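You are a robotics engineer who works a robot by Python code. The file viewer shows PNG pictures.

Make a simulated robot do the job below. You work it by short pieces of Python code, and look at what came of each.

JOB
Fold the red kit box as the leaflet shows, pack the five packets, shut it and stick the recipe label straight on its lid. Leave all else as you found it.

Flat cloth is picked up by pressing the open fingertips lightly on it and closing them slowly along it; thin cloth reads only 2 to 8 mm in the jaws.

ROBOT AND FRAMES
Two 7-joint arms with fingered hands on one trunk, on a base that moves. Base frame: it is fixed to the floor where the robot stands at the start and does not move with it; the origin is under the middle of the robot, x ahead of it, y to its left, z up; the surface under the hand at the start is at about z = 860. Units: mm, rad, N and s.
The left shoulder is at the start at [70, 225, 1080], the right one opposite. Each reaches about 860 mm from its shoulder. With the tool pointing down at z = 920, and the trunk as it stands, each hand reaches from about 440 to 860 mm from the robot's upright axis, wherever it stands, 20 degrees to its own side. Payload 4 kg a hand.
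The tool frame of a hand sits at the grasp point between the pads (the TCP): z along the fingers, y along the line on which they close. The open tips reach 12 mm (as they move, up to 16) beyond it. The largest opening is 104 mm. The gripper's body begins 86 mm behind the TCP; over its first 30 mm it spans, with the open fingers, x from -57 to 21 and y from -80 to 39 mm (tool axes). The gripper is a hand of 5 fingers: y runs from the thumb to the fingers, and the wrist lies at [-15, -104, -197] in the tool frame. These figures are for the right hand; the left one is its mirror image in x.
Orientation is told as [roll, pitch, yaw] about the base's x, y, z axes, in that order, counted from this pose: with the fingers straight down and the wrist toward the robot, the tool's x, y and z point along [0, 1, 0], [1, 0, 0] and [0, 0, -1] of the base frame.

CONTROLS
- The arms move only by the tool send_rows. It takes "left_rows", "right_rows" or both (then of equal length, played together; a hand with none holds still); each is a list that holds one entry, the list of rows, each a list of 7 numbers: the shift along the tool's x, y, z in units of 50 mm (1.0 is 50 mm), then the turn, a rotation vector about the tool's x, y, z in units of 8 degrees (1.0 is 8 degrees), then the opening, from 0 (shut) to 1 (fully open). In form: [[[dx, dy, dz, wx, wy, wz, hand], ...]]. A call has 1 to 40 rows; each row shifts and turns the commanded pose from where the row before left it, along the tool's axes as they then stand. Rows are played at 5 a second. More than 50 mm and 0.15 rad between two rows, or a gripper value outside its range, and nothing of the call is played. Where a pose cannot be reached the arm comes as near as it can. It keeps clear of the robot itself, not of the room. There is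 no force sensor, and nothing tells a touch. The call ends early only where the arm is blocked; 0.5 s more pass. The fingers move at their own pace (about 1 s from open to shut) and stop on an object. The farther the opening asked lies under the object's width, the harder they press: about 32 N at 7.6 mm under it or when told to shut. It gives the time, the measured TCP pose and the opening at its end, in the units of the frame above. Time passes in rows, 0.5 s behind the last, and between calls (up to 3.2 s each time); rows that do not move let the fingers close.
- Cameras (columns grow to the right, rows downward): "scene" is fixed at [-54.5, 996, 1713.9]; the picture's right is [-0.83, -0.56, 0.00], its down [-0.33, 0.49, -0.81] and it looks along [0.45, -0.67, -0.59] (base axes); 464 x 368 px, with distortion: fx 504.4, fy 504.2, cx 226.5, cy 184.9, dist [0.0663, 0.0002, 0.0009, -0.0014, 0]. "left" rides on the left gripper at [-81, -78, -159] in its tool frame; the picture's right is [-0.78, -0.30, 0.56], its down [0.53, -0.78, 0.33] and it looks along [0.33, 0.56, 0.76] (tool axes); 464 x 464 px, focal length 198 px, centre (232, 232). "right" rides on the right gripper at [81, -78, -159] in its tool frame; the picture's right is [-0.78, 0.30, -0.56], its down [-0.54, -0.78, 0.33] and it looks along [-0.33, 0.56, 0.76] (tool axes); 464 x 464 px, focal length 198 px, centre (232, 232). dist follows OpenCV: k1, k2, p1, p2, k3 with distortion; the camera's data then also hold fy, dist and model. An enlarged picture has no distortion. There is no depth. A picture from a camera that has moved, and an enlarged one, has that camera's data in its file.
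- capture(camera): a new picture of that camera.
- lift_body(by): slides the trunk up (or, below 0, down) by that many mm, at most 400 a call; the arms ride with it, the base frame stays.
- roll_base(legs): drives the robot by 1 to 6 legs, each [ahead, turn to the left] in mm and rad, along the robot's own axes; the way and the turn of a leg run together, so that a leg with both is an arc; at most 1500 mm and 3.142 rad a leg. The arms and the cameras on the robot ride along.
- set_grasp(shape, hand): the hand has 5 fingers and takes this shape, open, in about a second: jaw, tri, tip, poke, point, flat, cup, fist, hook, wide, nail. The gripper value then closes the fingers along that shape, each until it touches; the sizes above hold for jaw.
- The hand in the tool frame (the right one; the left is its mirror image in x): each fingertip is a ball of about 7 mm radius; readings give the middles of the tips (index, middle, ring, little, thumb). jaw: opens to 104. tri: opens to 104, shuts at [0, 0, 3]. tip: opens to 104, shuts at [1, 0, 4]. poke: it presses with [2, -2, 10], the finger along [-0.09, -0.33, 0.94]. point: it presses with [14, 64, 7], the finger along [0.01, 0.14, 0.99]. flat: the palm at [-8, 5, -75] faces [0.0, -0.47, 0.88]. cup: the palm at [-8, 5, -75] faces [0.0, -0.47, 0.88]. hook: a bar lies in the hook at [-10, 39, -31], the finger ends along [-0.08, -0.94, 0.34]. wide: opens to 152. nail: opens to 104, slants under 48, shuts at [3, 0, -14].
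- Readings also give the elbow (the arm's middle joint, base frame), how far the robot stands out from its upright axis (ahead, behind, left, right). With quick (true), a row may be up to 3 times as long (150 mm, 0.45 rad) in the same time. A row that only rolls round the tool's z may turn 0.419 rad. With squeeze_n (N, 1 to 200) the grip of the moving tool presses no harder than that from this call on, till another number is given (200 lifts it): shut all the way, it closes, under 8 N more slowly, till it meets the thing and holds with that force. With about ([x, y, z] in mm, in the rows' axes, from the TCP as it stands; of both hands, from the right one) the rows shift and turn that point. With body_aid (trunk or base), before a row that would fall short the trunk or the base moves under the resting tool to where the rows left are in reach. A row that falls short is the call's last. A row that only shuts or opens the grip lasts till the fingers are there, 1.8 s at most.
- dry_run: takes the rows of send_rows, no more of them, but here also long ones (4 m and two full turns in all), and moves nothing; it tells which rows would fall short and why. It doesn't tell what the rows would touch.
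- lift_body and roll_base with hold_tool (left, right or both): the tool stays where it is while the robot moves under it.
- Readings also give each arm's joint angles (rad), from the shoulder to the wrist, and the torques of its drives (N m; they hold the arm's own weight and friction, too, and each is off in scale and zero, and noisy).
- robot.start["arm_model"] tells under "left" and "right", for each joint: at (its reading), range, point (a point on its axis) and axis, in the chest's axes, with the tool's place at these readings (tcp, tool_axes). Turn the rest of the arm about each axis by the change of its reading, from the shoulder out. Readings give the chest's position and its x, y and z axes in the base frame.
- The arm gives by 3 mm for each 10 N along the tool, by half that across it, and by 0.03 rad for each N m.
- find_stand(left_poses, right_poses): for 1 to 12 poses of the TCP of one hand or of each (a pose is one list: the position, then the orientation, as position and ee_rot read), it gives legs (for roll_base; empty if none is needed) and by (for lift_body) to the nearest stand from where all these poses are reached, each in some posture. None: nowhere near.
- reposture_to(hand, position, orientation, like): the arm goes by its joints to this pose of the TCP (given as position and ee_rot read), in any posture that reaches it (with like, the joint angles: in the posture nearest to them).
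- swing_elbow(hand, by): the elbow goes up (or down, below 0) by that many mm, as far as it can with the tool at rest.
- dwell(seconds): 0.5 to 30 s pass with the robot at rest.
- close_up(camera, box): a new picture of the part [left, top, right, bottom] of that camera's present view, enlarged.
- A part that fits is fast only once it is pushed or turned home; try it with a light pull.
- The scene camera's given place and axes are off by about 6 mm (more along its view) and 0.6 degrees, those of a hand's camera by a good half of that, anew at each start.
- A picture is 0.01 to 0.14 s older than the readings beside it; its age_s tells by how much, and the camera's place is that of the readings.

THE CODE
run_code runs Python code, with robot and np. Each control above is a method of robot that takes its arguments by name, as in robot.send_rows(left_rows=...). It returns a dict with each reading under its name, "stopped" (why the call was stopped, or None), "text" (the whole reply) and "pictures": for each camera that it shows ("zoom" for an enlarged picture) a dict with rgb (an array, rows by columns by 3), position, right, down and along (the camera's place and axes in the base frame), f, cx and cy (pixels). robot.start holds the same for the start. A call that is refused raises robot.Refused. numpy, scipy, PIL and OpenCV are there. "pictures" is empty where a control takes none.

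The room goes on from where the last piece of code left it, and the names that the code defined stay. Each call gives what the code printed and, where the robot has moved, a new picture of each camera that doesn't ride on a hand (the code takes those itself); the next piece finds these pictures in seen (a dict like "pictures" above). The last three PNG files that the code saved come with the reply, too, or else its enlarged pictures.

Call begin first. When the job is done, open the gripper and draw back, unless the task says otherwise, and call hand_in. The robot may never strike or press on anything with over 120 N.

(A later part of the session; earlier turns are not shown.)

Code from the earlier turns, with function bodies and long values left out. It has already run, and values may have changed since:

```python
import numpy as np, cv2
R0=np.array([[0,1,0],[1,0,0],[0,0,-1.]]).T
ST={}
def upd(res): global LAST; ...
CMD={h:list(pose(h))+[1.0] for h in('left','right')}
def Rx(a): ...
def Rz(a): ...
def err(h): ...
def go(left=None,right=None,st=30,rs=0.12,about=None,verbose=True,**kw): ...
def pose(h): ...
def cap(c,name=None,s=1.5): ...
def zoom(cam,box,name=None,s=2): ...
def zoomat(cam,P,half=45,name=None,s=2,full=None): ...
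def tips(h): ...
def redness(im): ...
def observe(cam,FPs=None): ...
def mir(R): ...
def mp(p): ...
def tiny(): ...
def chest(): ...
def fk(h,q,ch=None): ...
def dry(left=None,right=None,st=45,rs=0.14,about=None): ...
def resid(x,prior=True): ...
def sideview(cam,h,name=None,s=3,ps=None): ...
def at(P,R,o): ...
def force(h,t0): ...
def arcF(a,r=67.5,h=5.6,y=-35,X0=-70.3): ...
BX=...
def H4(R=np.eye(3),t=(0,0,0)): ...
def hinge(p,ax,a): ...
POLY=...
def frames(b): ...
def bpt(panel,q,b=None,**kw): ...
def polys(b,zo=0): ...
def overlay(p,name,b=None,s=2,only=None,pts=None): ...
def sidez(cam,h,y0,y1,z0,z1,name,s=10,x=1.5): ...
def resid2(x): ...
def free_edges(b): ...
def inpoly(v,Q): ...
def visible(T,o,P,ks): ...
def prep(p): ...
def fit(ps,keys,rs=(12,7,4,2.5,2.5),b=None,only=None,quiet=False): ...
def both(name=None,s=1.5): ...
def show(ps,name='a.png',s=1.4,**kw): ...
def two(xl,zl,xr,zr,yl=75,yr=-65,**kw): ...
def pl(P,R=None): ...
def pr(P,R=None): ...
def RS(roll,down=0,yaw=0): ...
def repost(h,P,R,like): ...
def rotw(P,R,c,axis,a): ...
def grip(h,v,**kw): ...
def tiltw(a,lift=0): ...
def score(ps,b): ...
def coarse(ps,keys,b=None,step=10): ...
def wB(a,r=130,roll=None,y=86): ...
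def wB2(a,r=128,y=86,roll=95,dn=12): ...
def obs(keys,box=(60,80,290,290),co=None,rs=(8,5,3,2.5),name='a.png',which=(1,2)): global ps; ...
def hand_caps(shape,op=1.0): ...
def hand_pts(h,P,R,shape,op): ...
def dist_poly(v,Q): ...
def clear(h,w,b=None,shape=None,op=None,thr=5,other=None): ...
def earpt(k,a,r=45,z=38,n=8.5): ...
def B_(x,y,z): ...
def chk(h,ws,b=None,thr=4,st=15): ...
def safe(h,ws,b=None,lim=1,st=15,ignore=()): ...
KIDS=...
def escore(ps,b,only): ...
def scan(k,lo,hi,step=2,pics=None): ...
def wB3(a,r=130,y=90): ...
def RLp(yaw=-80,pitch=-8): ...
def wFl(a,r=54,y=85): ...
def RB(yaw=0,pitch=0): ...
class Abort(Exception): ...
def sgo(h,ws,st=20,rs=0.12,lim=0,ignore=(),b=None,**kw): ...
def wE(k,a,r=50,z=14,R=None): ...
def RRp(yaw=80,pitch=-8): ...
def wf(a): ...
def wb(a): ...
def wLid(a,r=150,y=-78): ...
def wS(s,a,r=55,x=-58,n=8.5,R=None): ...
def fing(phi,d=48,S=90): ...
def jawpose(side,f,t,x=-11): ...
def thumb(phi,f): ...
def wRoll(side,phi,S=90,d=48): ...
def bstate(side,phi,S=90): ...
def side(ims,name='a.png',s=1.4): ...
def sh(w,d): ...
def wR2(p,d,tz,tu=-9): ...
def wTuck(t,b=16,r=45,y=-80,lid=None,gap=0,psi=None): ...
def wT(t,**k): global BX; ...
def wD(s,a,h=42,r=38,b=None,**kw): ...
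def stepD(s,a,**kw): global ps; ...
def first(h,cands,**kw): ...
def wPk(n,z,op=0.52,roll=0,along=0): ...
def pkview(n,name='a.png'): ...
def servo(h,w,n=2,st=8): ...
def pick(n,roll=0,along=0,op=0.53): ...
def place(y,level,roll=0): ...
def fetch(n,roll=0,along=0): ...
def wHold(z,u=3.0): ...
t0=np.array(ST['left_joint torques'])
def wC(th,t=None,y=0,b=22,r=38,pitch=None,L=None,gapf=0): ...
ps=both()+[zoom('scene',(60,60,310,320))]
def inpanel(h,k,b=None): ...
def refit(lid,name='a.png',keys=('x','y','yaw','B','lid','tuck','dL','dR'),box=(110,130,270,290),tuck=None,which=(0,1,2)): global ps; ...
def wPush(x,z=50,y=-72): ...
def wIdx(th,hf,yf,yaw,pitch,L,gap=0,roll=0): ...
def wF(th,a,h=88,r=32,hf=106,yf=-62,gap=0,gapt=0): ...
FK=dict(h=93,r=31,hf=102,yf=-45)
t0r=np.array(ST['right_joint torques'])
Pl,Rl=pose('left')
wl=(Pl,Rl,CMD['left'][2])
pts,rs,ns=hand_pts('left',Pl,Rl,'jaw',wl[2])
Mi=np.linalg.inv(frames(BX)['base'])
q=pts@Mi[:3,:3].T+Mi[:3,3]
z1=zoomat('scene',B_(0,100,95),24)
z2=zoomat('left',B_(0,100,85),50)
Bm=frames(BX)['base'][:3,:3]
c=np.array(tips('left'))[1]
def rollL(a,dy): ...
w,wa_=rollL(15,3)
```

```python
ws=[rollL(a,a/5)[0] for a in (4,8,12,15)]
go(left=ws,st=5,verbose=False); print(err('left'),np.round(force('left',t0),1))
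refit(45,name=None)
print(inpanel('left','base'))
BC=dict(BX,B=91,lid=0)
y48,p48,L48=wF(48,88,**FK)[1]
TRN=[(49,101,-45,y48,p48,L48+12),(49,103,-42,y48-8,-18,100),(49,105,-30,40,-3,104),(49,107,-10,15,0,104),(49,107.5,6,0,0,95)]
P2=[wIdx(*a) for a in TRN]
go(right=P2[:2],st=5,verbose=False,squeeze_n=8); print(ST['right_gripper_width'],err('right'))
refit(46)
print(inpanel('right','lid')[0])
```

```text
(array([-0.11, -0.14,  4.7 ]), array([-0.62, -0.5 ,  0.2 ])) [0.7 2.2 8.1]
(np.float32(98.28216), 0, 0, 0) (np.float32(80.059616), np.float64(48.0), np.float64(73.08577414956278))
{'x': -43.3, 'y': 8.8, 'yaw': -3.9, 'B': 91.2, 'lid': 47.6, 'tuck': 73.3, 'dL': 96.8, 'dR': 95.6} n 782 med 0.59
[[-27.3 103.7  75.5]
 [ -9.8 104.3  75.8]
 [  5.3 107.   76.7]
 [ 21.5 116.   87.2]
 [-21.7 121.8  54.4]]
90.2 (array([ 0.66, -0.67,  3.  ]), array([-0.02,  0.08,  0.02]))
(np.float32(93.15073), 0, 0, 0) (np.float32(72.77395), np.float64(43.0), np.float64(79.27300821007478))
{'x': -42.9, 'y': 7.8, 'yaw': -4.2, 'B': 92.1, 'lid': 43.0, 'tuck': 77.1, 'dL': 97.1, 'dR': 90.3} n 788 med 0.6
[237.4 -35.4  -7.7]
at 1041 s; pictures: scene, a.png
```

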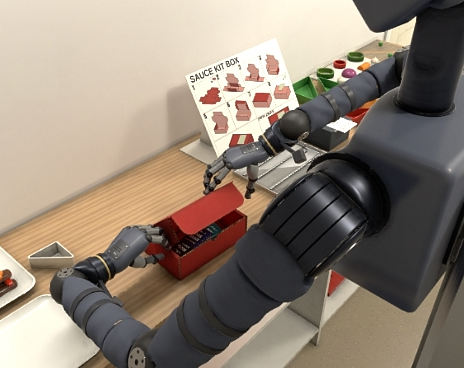

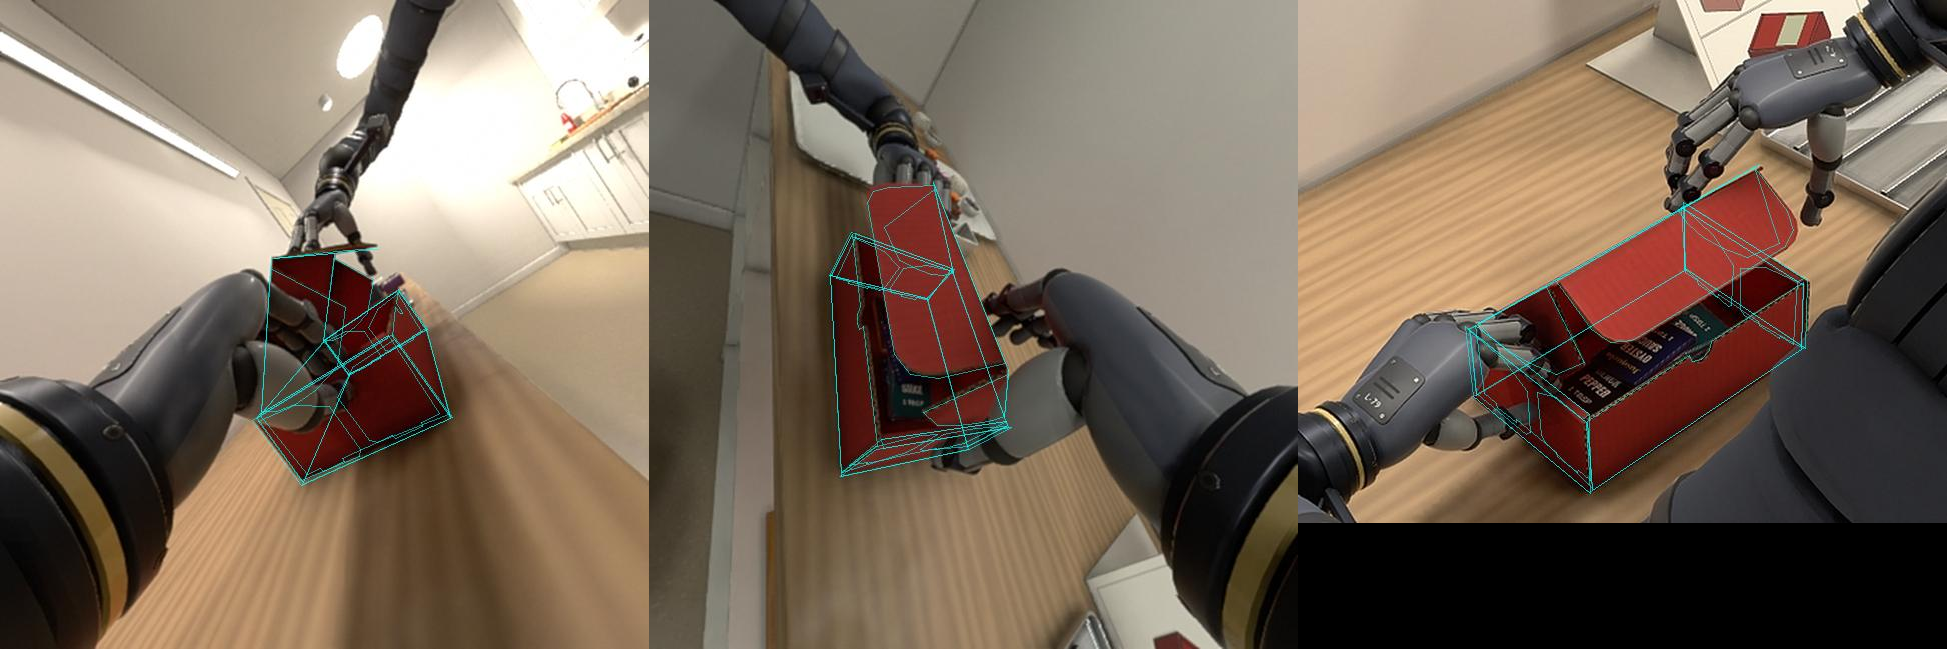

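```python
P,R,o=CMD['left']; go(left=[(P+[0,0,-3],R,o)],verbose=False); print(err('left')[0],np.round(force('left',t0),1))
BC=dict(BX,B=91.5,lid=0)
TRN=[(49,105,-30,40,-3,104),(49,107,-10,15,0,104),(49,107.5,6,0,0,95)]
P2=[wIdx(*a) for a in TRN]
go(right=P2,st=8,rs=0.09,verbose=False); print(ST['right_gripper_width'],err('right'))
refit(47)
print(inpanel('right','lid'),inpanel('right','tuck')[4])
```

```text
[-0.25  1.65  8.3 ] [-1.9  2.9 14.5]
81.3 (array([ 0.34, -1.29,  2.96]), array([-0.07, -0.17,  0.31]))
(np.float32(82.79162), 0, 0, 2) (np.float32(47.147602), np.float64(50.0), np.float64(65.09166592409045))
{'x': -44.3, 'y': 8.2, 'yaw': -4.0, 'B': 90.6, 'lid': 50.0, 'tuck': 71.3, 'dL': 94.7, 'dR': 94.6} n 670 med 0.61
[[241.3   4.3 -10.8]
 [242.9 -12.9 -10.5]
 [247.3 -29.6 -12.9]
 [254.6 -42.7 -24.4]
 [311.6  -1.1  45.3]] [321.5  -1.1 -31.5]
at 1045 s; pictures: scene, a.png
```

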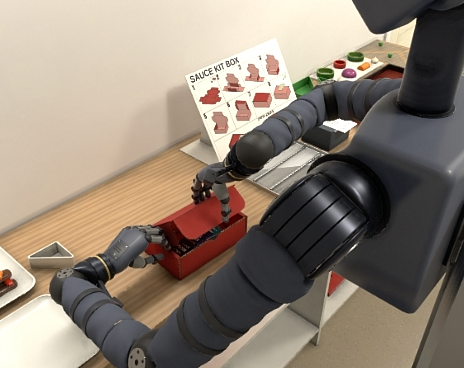

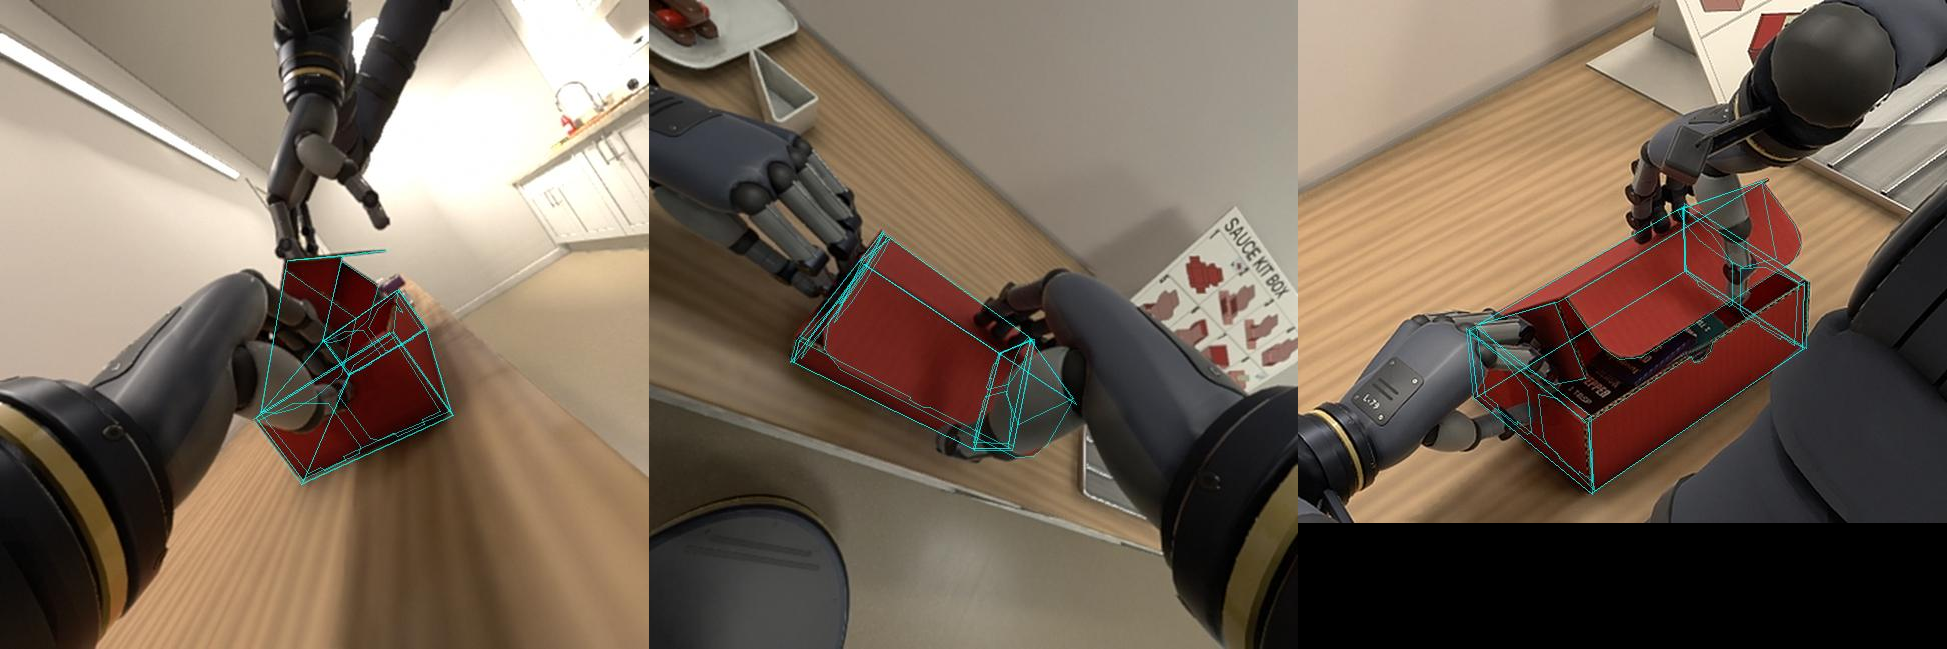

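```python
from scipy.optimize import brentq
BC=dict(BX,B=91,lid=0)
def wT(th,t,L=54,b=22):
    r=brentq(lambda r:wC(th,t,b=b,r=r)[2]*104+14.5-L,5,70); return wC(th,t,b=b,r=r),r
for th,t in [(50,55),(50,72),(52,88),(55,100),(58,106),(66,106)]: print(th,t,round(wT(th,t)[1],1))
go(right=[wT(50,52)[0]],st=8,rs=0.08,verbose=False,squeeze_n=8); print(ST['right_gripper_width'],CMD['right'][2]*104)
t0r=np.array(ST['right_joint torques'])
go(right=[wT(50,72)[0],wT(52,88)[0],wT(55,100)[0]],st=5,rs=0.07,verbose=False); print(ST['right_gripper_width'],err('right'),np.round(force('right',t0r),1))
refit(55,tuck=100)
print(inpanel('right','lid')[:3],inpanel('right','tuck')[4]); print('tuck tip',np.round(np.linalg.inv(frames(BX)['base'])@np.r_[bpt('tuck',(323.5,0,-1.3)),1],1))
```

```text
50 55 30.0
50 72 32.1
52 88 35.7
55 100 39.4
58 106 41.6
66 106 41.6
60.9 39.49999999999995
42.1 (array([ 0.3 , -0.95,  1.85]), array([-0.07, -0.25,  0.12])) [ 0.8 -0.7  2.4]
(np.float32(86.15363), 4, 0, 2) (np.float32(67.188225), np.float64(61.0), np.float64(88.0))
{'x': -44.2, 'y': 8.6, 'yaw': -4.1, 'B': 91.0, 'lid': 58.3, 'tuck': 88.8, 'dL': 96.8, 'dR': 82.0} n 625 med 0.55
[[241.5   4.8 -16.6]
 [240.4 -11.6 -16.2]
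 [244.8 -27.9 -18.7]] [296.6  -1.4  -5.7]
tuck tip [-78.9   0.   82.2   1. ]
at 1049 s; pictures: scene, a.png
```

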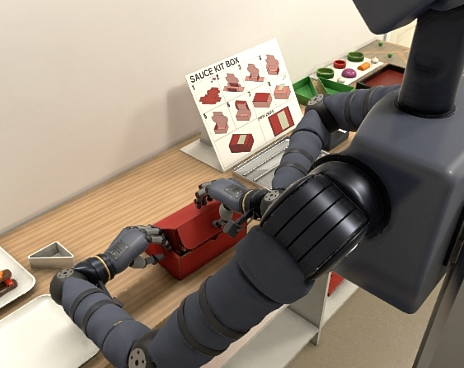

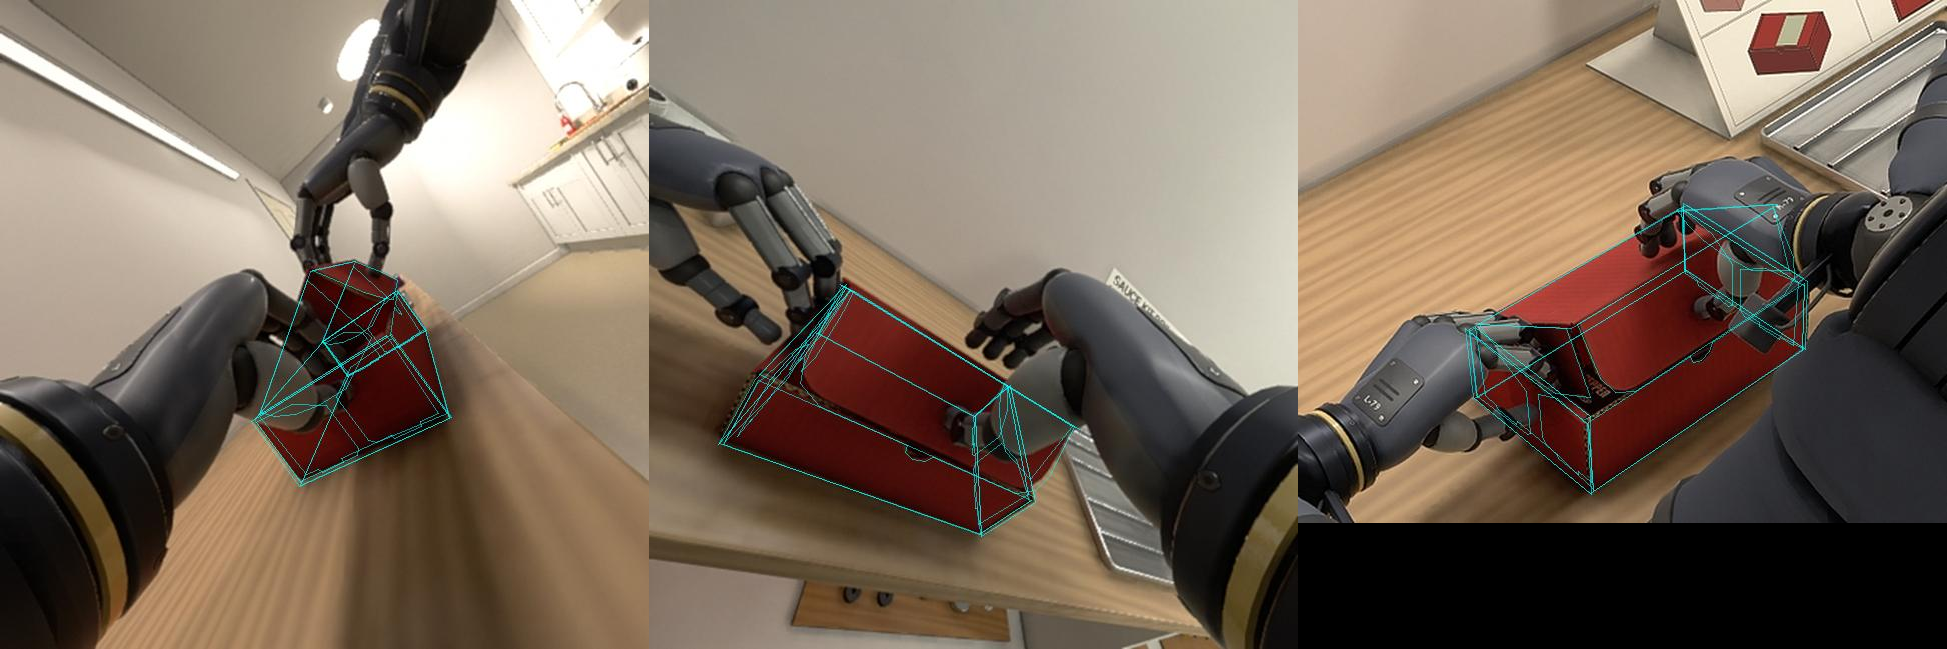

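```python
def tipinfo():
    Mi=np.linalg.inv(frames(BX)['base']); return np.round((Mi@np.r_[bpt('tuck',(323.5,0,-1.3)),1])[:3],1)
def moveT(th,t,st=3,**kw):
    q=inpanel('right','tuck')[4]; d=bpt('tuck',q,lid=th,tuck=t)-bpt('tuck',q); P,R,o=CMD['right']
    print('shift',np.round(d,1)); go(right=[(P+d,R,o)],st=st,verbose=False,**kw)
    print(ST['right_gripper_width'],err('right')[0],np.round(force('right',t0r),1))
moveT(57,105)
refit(57,tuck=103); print(inpanel('right','tuck')[4],inpanel('right','lid')[0],tipinfo())
```

```text
shift [ 8.8 -0.6 -2.5]
41.0 [-1.4  -2.09  1.88] [-1.3  1.9  0.6]
(np.float32(87.412605), 0, 0, 0) (np.float32(75.90478), np.float64(57.0), np.float64(109.0))
{'x': -43.5, 'y': 8.4, 'yaw': -3.9, 'B': 91.0, 'lid': 57.2, 'tuck': 106.1, 'dL': 96.4, 'dR': 81.7} n 668 med 0.6
[295.7  -2.6  -7.7] [234.8   3.8 -15.9] [-62.2   0.   76.9]
at 1050 s; pictures: scene, a.png
```

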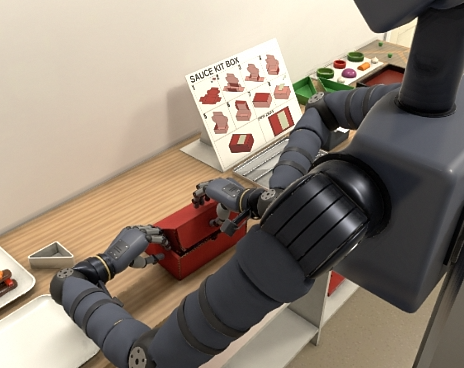

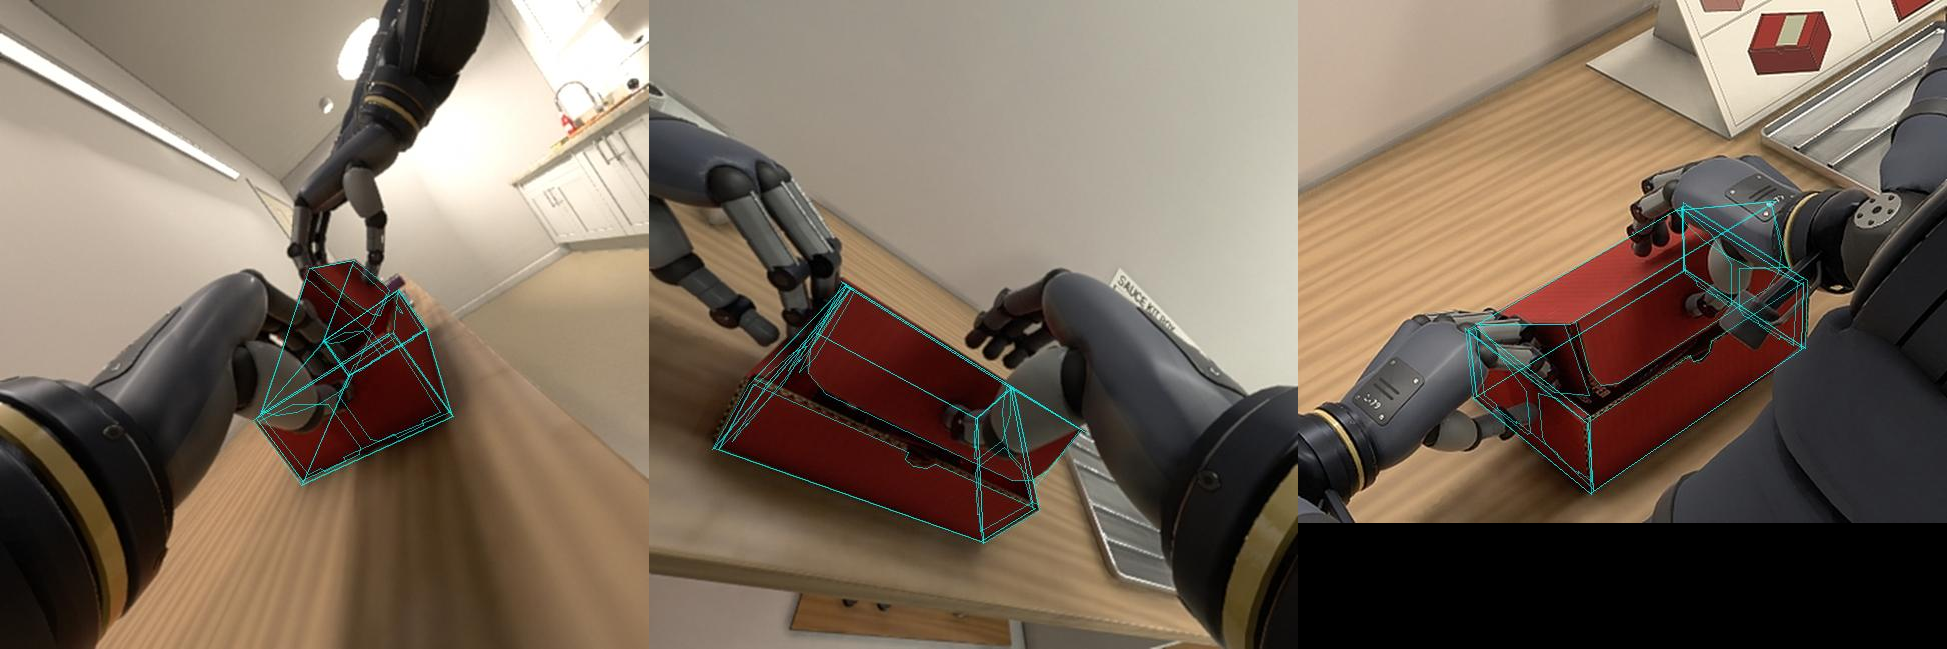

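```python
moveT(66,107)
refit(66,tuck=106); print(inpanel('right','tuck')[4],inpanel('right','lid')[0],tipinfo())
```

```text
shift [ -3.9   0.3 -19.9]
39.6 [-2.05 -0.15  3.75] [ 0.4 -0.2  3.7]
(np.float32(88.95473), 0, 0, 0) (np.float32(68.969955), np.float64(63.0), np.float64(106.0))
{'x': -43.6, 'y': 8.7, 'yaw': -3.9, 'B': 90.9, 'lid': 64.4, 'tuck': 107.3, 'dL': 97.7, 'dR': 83.3} n 682 med 0.64
[297.2  -1.   -7.2] [229.    5.5  -9.9] [-61.1   0.   61.1]
at 1052 s; pictures: scene, a.png
```

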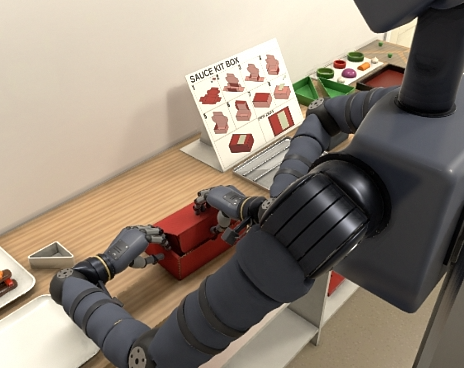

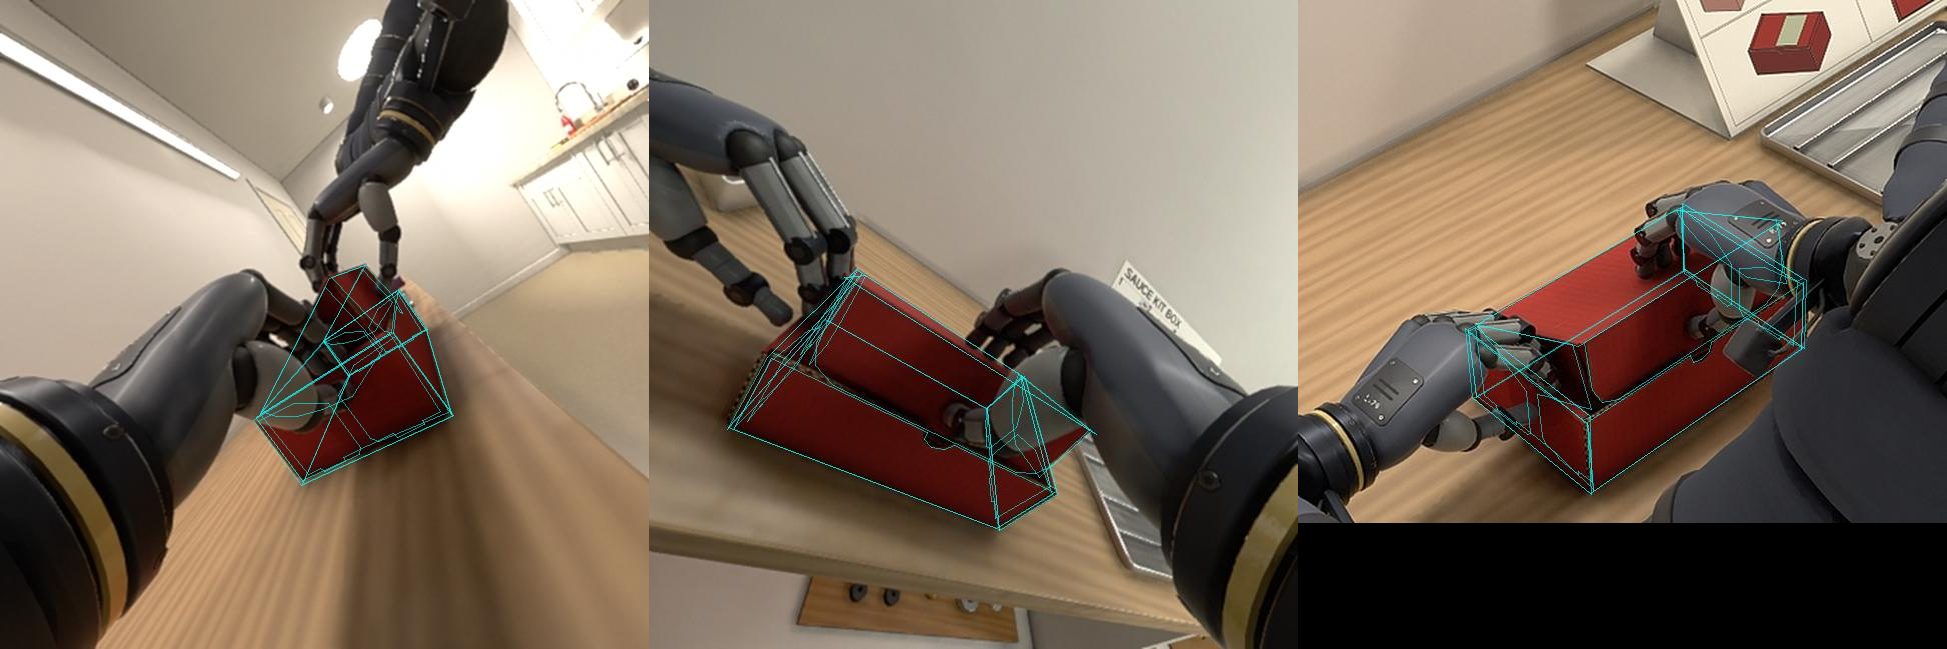

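```python
moveT(68,105)
refit(68,tuck=105,name=None); q=inpanel('right','lid'); print(q[0],tipinfo())
BC=dict(BX,lid=0)
Bm=frames(BX)['base'][:3,:3]; Rr=Bm.T@CMD['right'][1]@R0.T; pit=np.degrees(np.arctan2(Rr[0,2],Rr[0,0])); print('pitch',pit)
hf=q[0][0]-133.5
ws=[wIdx(69.5,hf,6,0,pit+3,62),wIdx(70,hf+2,6,0,-15,80),wIdx(72,hf+4,6,0,-5,90)]
for w in ws: print(clear('right',w,dict(BX,lid=70,tuck=100),thr=4))
go(right=ws,st=4,rs=0.07,verbose=False); print(ST['right_gripper_width'],err('right')[0],np.round(force('right',t0r),1))
refit(71,tuck=100); print(inpanel('right','lid')[0],tipinfo())
```

```text
shift [-2.4  0.2 -7.8]
42.1 [-0.58 -0.03  4.75] [1.5 0.4 8.1]
(np.float32(85.84775), 0, 0, 0) (np.float32(61.12413), np.float64(65.0), np.float64(111.0))
{'x': -43.8, 'y': 8.8, 'yaw': -4.1, 'B': 91.1, 'lid': 66.6, 'tuck': 111.8, 'dL': 101.2, 'dR': 79.7} n 658 med 0.6
[226.6   5.5  -7.7] [-56.2  -0.   55.3]
pitch -30.2827648596449
idx-lid:1 mid-lid:1 ring-lid:3
idx-lid:0 mid-lid:0 ring-lid:3
mid-lid:-4 idx-lid:-3 ring-lid:0
79.6 [ 3.39 -0.64  4.19] [ 4.6 -2.5  8.5]
(np.float32(76.38074), 0, 0, 0) (np.float32(54.34961), np.float64(62.0), np.float64(100.0))
{'x': -43.8, 'y': 8.3, 'yaw': -4.0, 'B': 90.9, 'lid': 61.9, 'tuck': 99.1, 'dL': 98.4, 'dR': 78.8} n 553 med 0.63
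[226.4   7.1   0.9] [-69.6  -0.   68.8]
at 1056 s; pictures: scene, a.png
```

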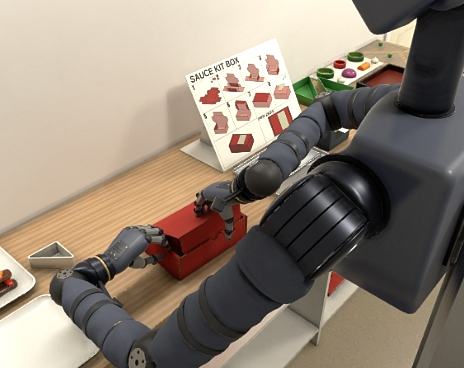

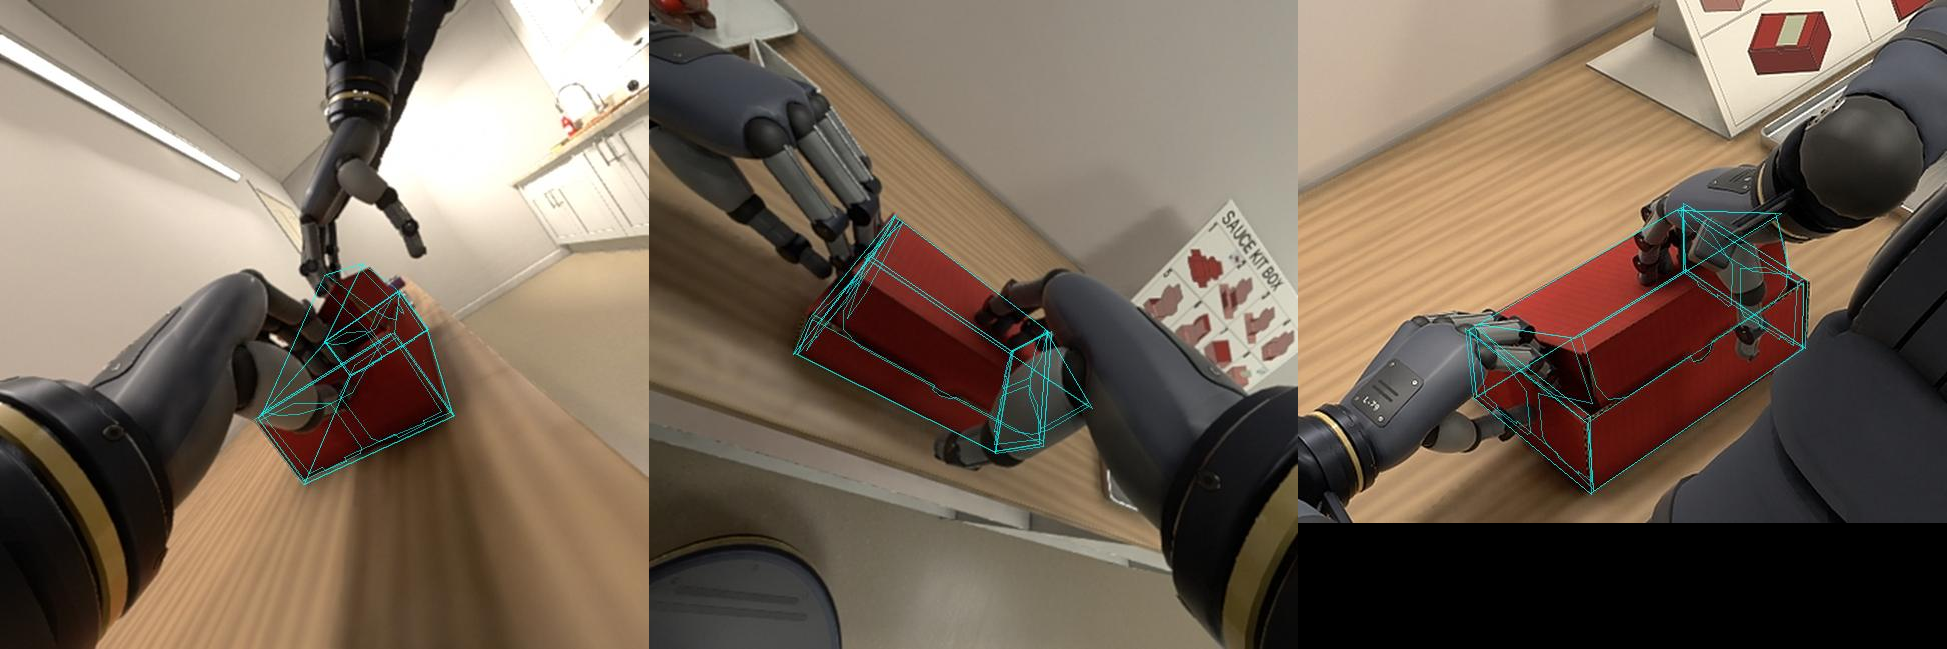

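```python
print('left',np.round(force('left',t0),1))
BX.update(lid=68,tuck=102); fit(ps,['lid','tuck'],rs=(3,2.5)); print(inpanel('right','lid')[:2],tipinfo())
P,R,o=CMD['left']; Bm=frames(BX)['base'][:3,:3]
go(left=[(P+Bm@[0,3,12],R,o),(P+Bm@[0,14,24],R,o),(P+Bm@[0,70,50],R,o)],st=8,verbose=False)
print('right',err('right')[0],np.round(force('right',t0r),1))
refit(70,tuck=102); print(inpanel('right','lid')[:2],tipinfo())
```

```text
left [-0.6  1.4 14.2]
{'lid': 67.5, 'tuck': 101.5} n 609 med 0.58
[[226.1   7.1  -8.1]
 [225.1 -10.9  -9.7]] [-66.7   0.   55.1]
right [ 0.91 -0.97  0.29] [ 0.7 -1.4  1. ]
(np.float32(63.76618), -8, 4, -6) (np.float32(40.341274), np.float64(64.0), np.float64(96.0))
{'x': -53.1, 'y': 15.6, 'yaw': -8.1, 'B': 91.2, 'lid': 63.1, 'tuck': 101.3, 'dL': 99.0, 'dR': 84.2} n 565 med 0.57
[[221.8  -1.2   2. ]
 [220.1 -18.9   1.1]] [-67.7   0.   64.6]
at 1059 s; pictures: scene, a.png
```

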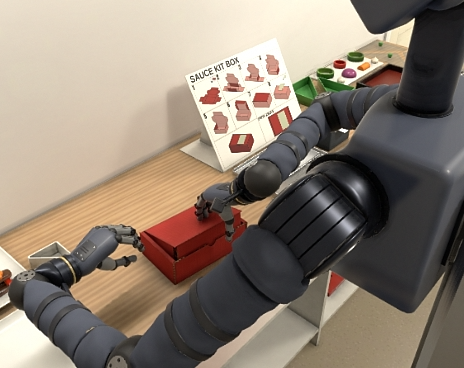

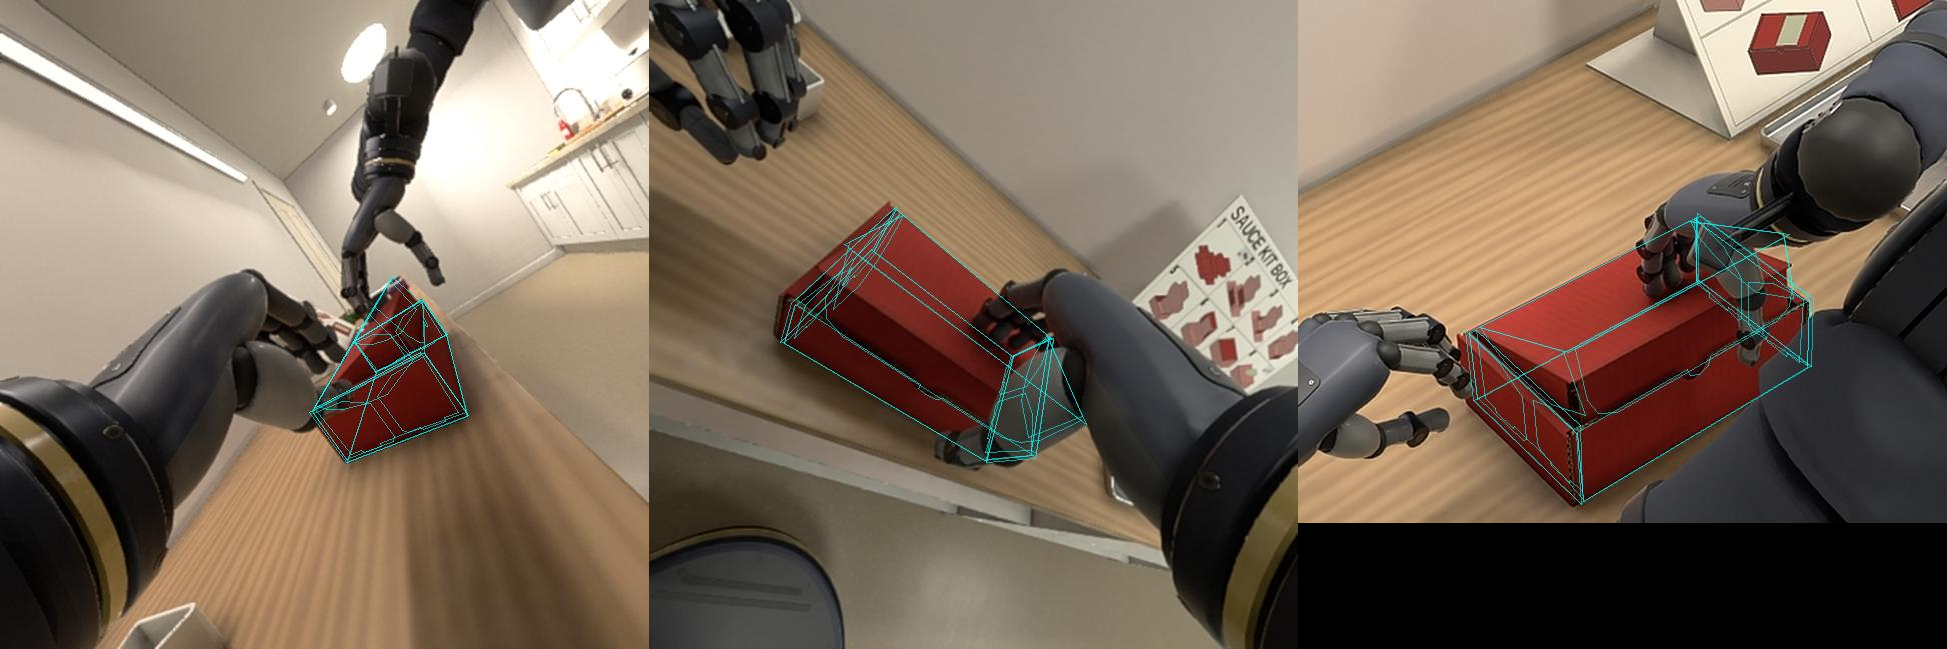

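```python
allk=list(POLY)
best=max(((escore(ps,dict(BX,x=x,y=y,yaw=w,lid=l,tuck=99),allk),x,y,w,l) for w in (-12,-9,-6,-3) for x in (-58,-53,-48,-43) for y in (16,20,24,28) for l in (69,73,77)))
print(best); BX.update(x=best[1],y=best[2],yaw=best[3],lid=best[4],tuck=99)
fit(ps,['x','y','yaw','lid','tuck'],rs=(5,3,2.5)); show(ps,'a.png'); print(inpanel('right','lid')[:3],tipinfo())
```

```text
(np.float32(102.099594), -53, 20, -9, 69)
{'x': -52.5, 'y': 21.6, 'yaw': -8.0, 'lid': 69.0, 'tuck': 97.6} n 601 med 0.63
[[221.4  -7.3  -7.1]
 [219.7 -24.9  -7.8]
 [218.9 -41.9 -12.2]] [-70.6  -0.   51.7]
at 1059 s; pictures: a.png
```

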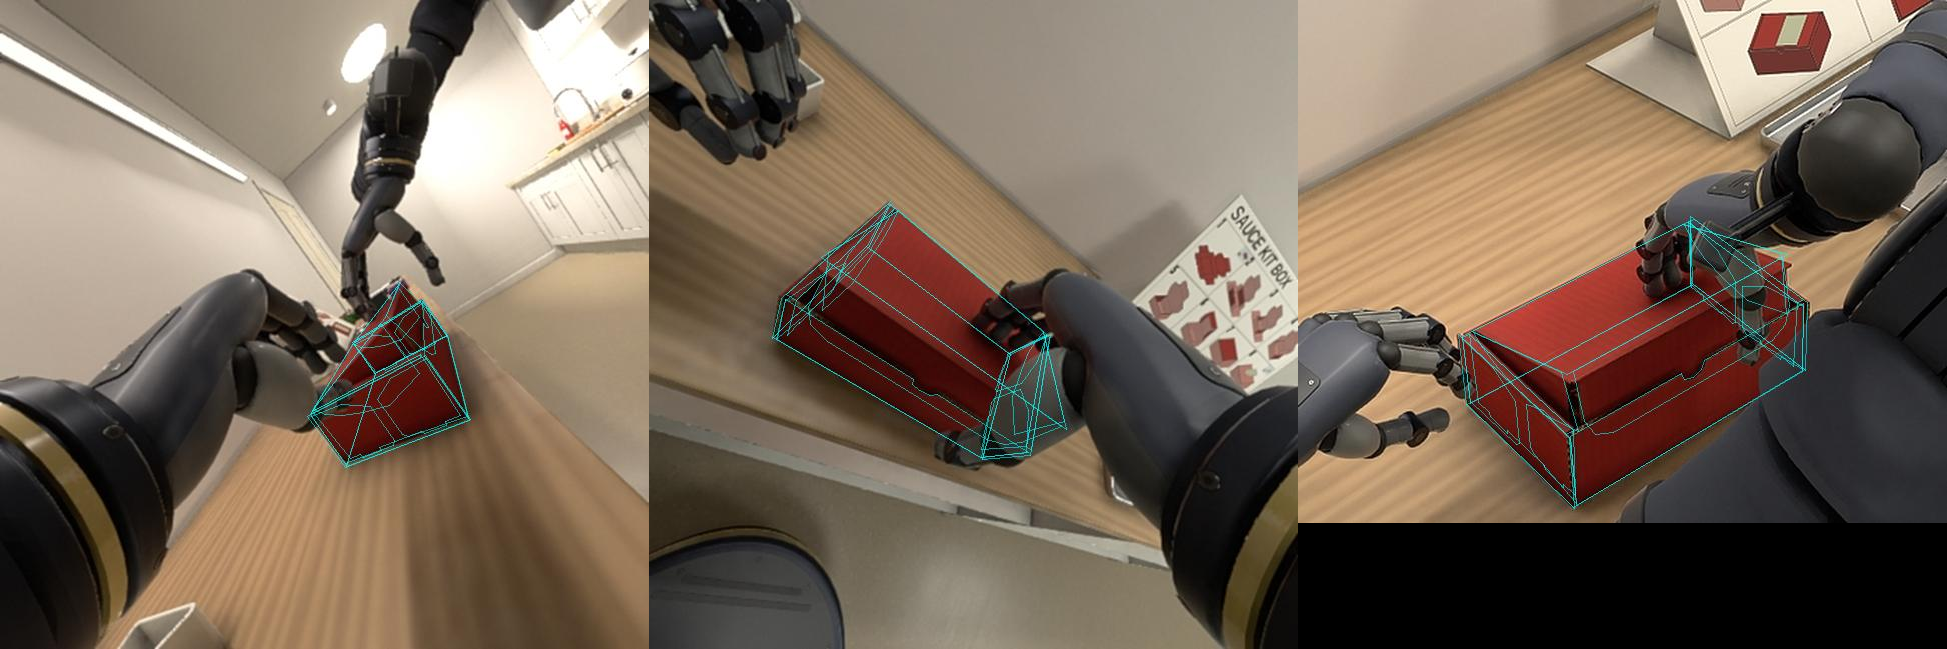

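```python
BC=dict(BX,lid=0)
t0r=np.array(ST['right_joint torques'])
for th in (75,80,85,88):
    w=wIdx(th,89,-7,4,-3,90); w=(w[0],w[1],CMD['right'][2])
    go(right=[w],st=4,verbose=False); f=force('right',t0r); print(th,err('right')[0],np.round(f,1))
    if np.linalg.norm(f)>18: break
BX.update(lid=th-2,tuck=93)
ps=both()+[zoom('scene',(110,160,270,290))]
fit(ps,['x','y','yaw','lid'],rs=(5,3,2.5)); show(ps,'a.png'); print(inpanel('right','base')[:3],tipinfo())
```

```text
75 [ 1.17 -0.95  1.49] [ 0.5 -1.3  3. ]
80 [1.87 0.25 2.66] [2.5 1.1 2.8]
85 [ 1.54 -0.83  2.39] [ 2.4 -0.5  3. ]
88 [ 2.46 -0.17  0.63] [1.7 1.4 2.2]
{'x': -52.6, 'y': 22.0, 'yaw': -7.7, 'lid': 89.0} n 659 med 0.65
[[-20.4  -6.8  76.8]
 [-20.7 -23.6  76.5]
 [-17.9 -40.9  81.1]] [-62.1  -0.    5.9]
at 1062 s; pictures: scene, a.png
```

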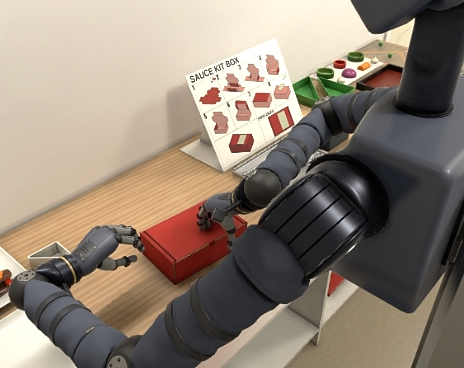

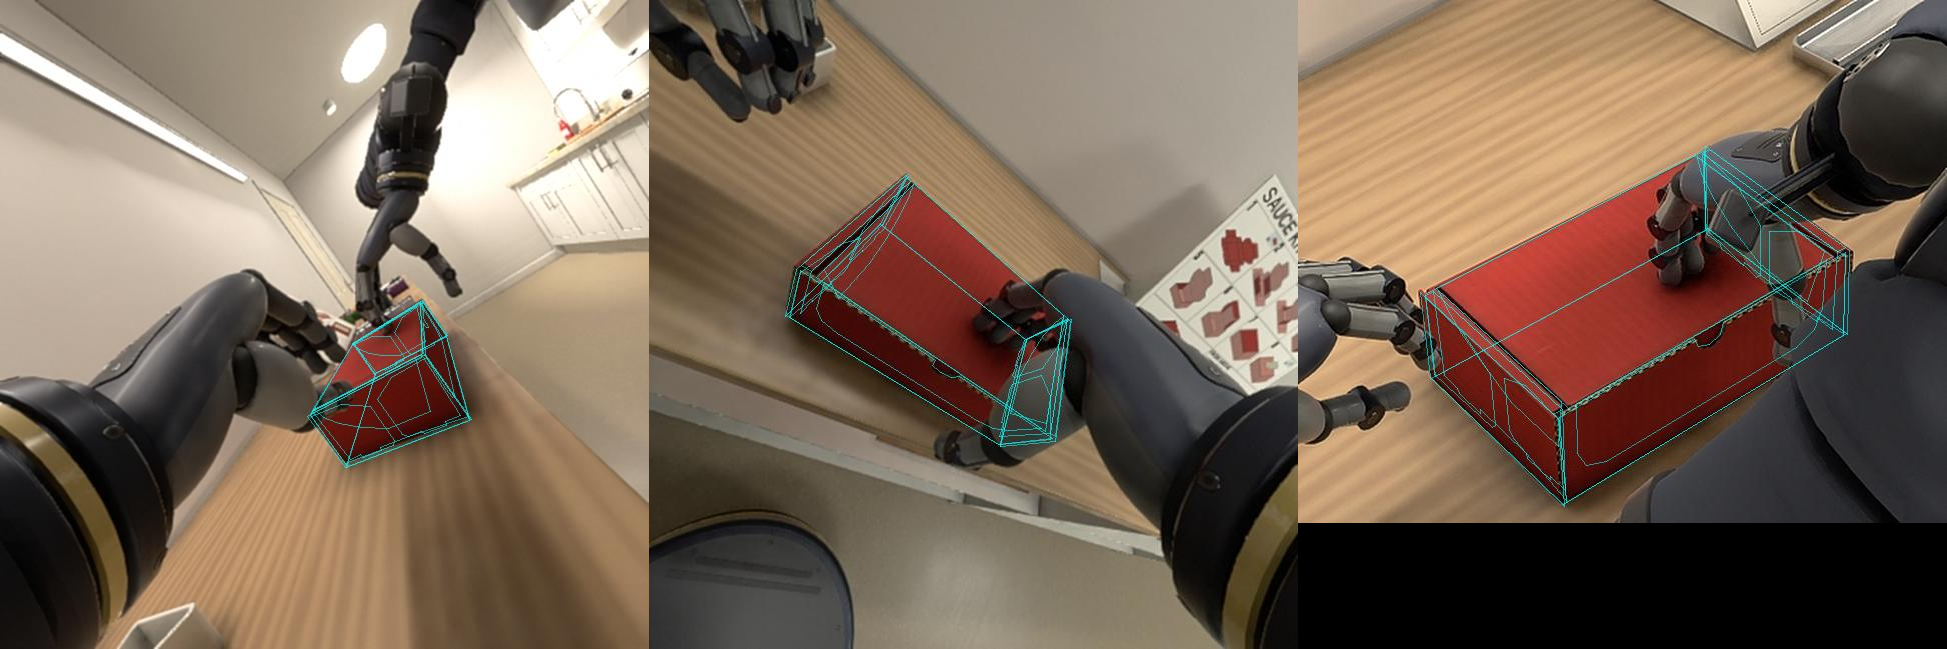

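```python
for th in (90,92,94):
    w=wIdx(th,89,-7,4,-3,90); w=(w[0],w[1],CMD['right'][2])
    go(right=[w],st=4,verbose=False); f=force('right',t0r); print(th,err('right')[0],np.round(f,1),inpanel('right','base')[0])
    if np.linalg.norm(f)>9: break
upd(robot.dwell(seconds=5))
print(np.round(force('right',t0r),1))
P,R,o=CMD['right']
go(right=[(P+[0,0,15],R,o)],st=2,verbose=False)
go(right=[(P+[-10,-20,90],R,o)],st=15,verbose=False)
ps=both()+[zoom('scene',(110,160,270,290))]
best=max(((escore(ps,dict(BX,lid=l,tuck=91+(89-l)*0.7),KIDS['lid']),l) for l in np.arange(68,93,1.5))); print(best)
BX.update(lid=best[1],tuck=91+(89-best[1])*0.7)
fit(ps,['x','y','yaw','lid'],rs=(3,2.5)); side(ps,'a.png')
```

```text
90 [ 2.24 -0.28  1.74] [2.2 4.2 2. ] [-20.9  -6.8  74.8]
92 [1.38 0.67 3.86] [1.6 1.4 6.2] [-22.   -6.2  74.1]
94 [1.92 0.12 6.17] [ 0.8 -0.2 12.7] [-21.5  -6.6  73.6]
[ 0.7  1.5 11.3]
(np.float32(20.602674), np.float64(68.0))
{'x': -52.5, 'y': 22.2, 'yaw': -7.7, 'lid': 68.4} n 606 med 0.8
at 1073 s; pictures: scene, a.png
```

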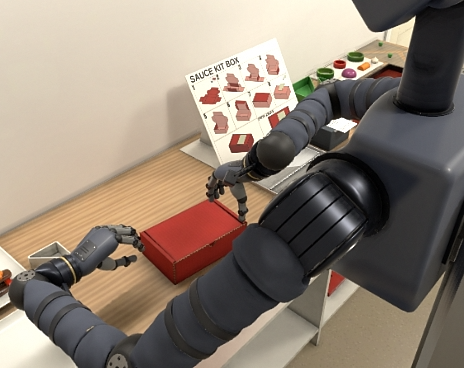

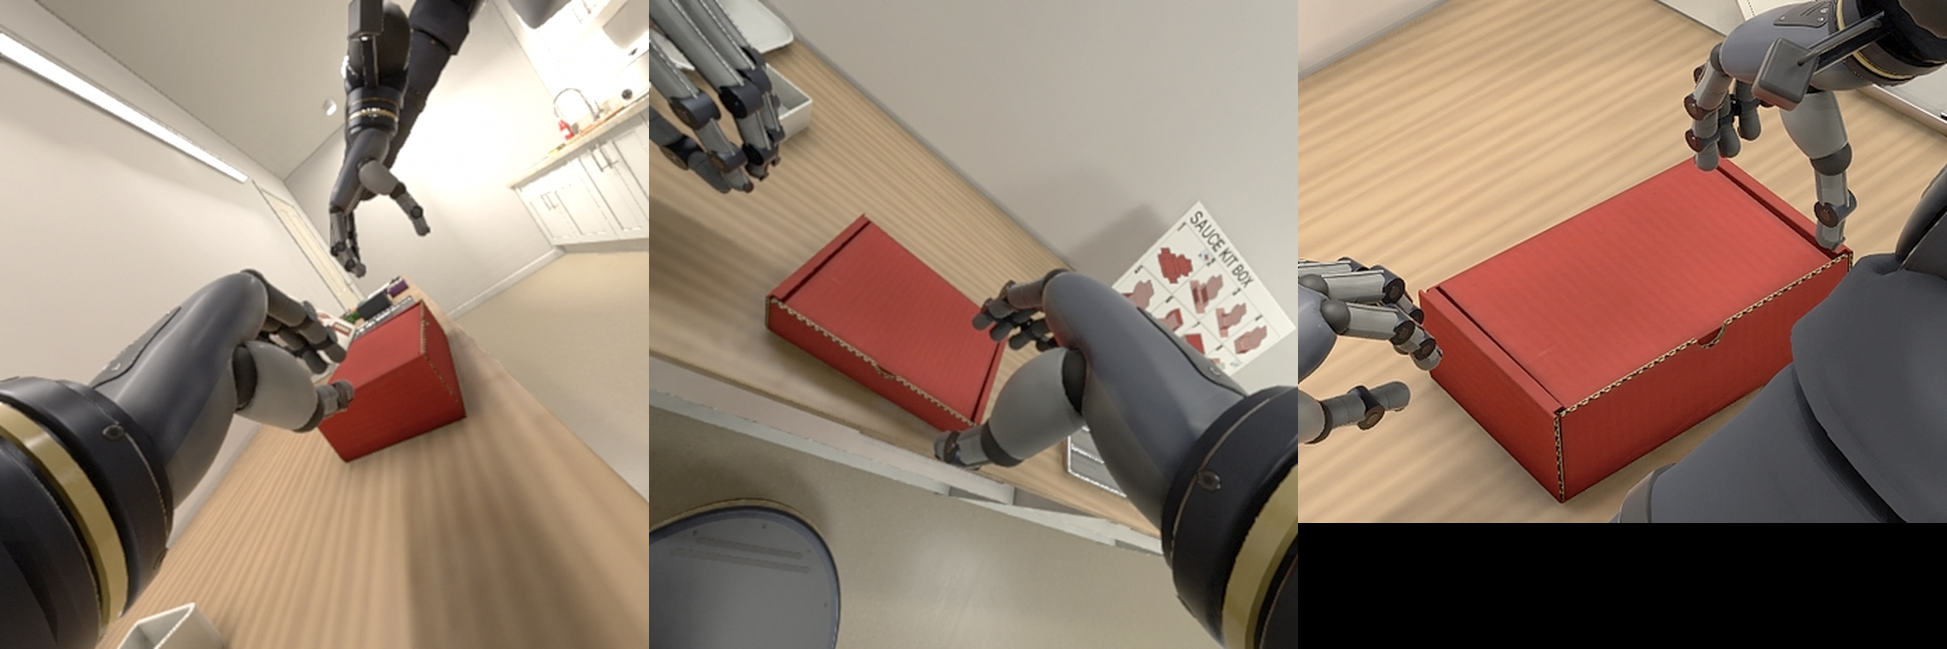

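```python
BX.update(lid=90.3,tuck=90,dL=90,dR=90)
P,R,o=CMD['left']
sgo('left',[(P+[0,30,60],R,o)],st=20)
w=[(np.array([-100,-250,230.]),Rz(-10)@R0,0.8),(np.array([-110,-560,250.]),Rz(-20)@R0,0.8)]
print(dry(right=w)); sgo('right',w,st=35)
p=cap('right'); s=zoom('scene',(180,50,380,200)); side([p,s],'a.png')
```

```text
ok
at 1078 s; pictures: scene, a.png
```

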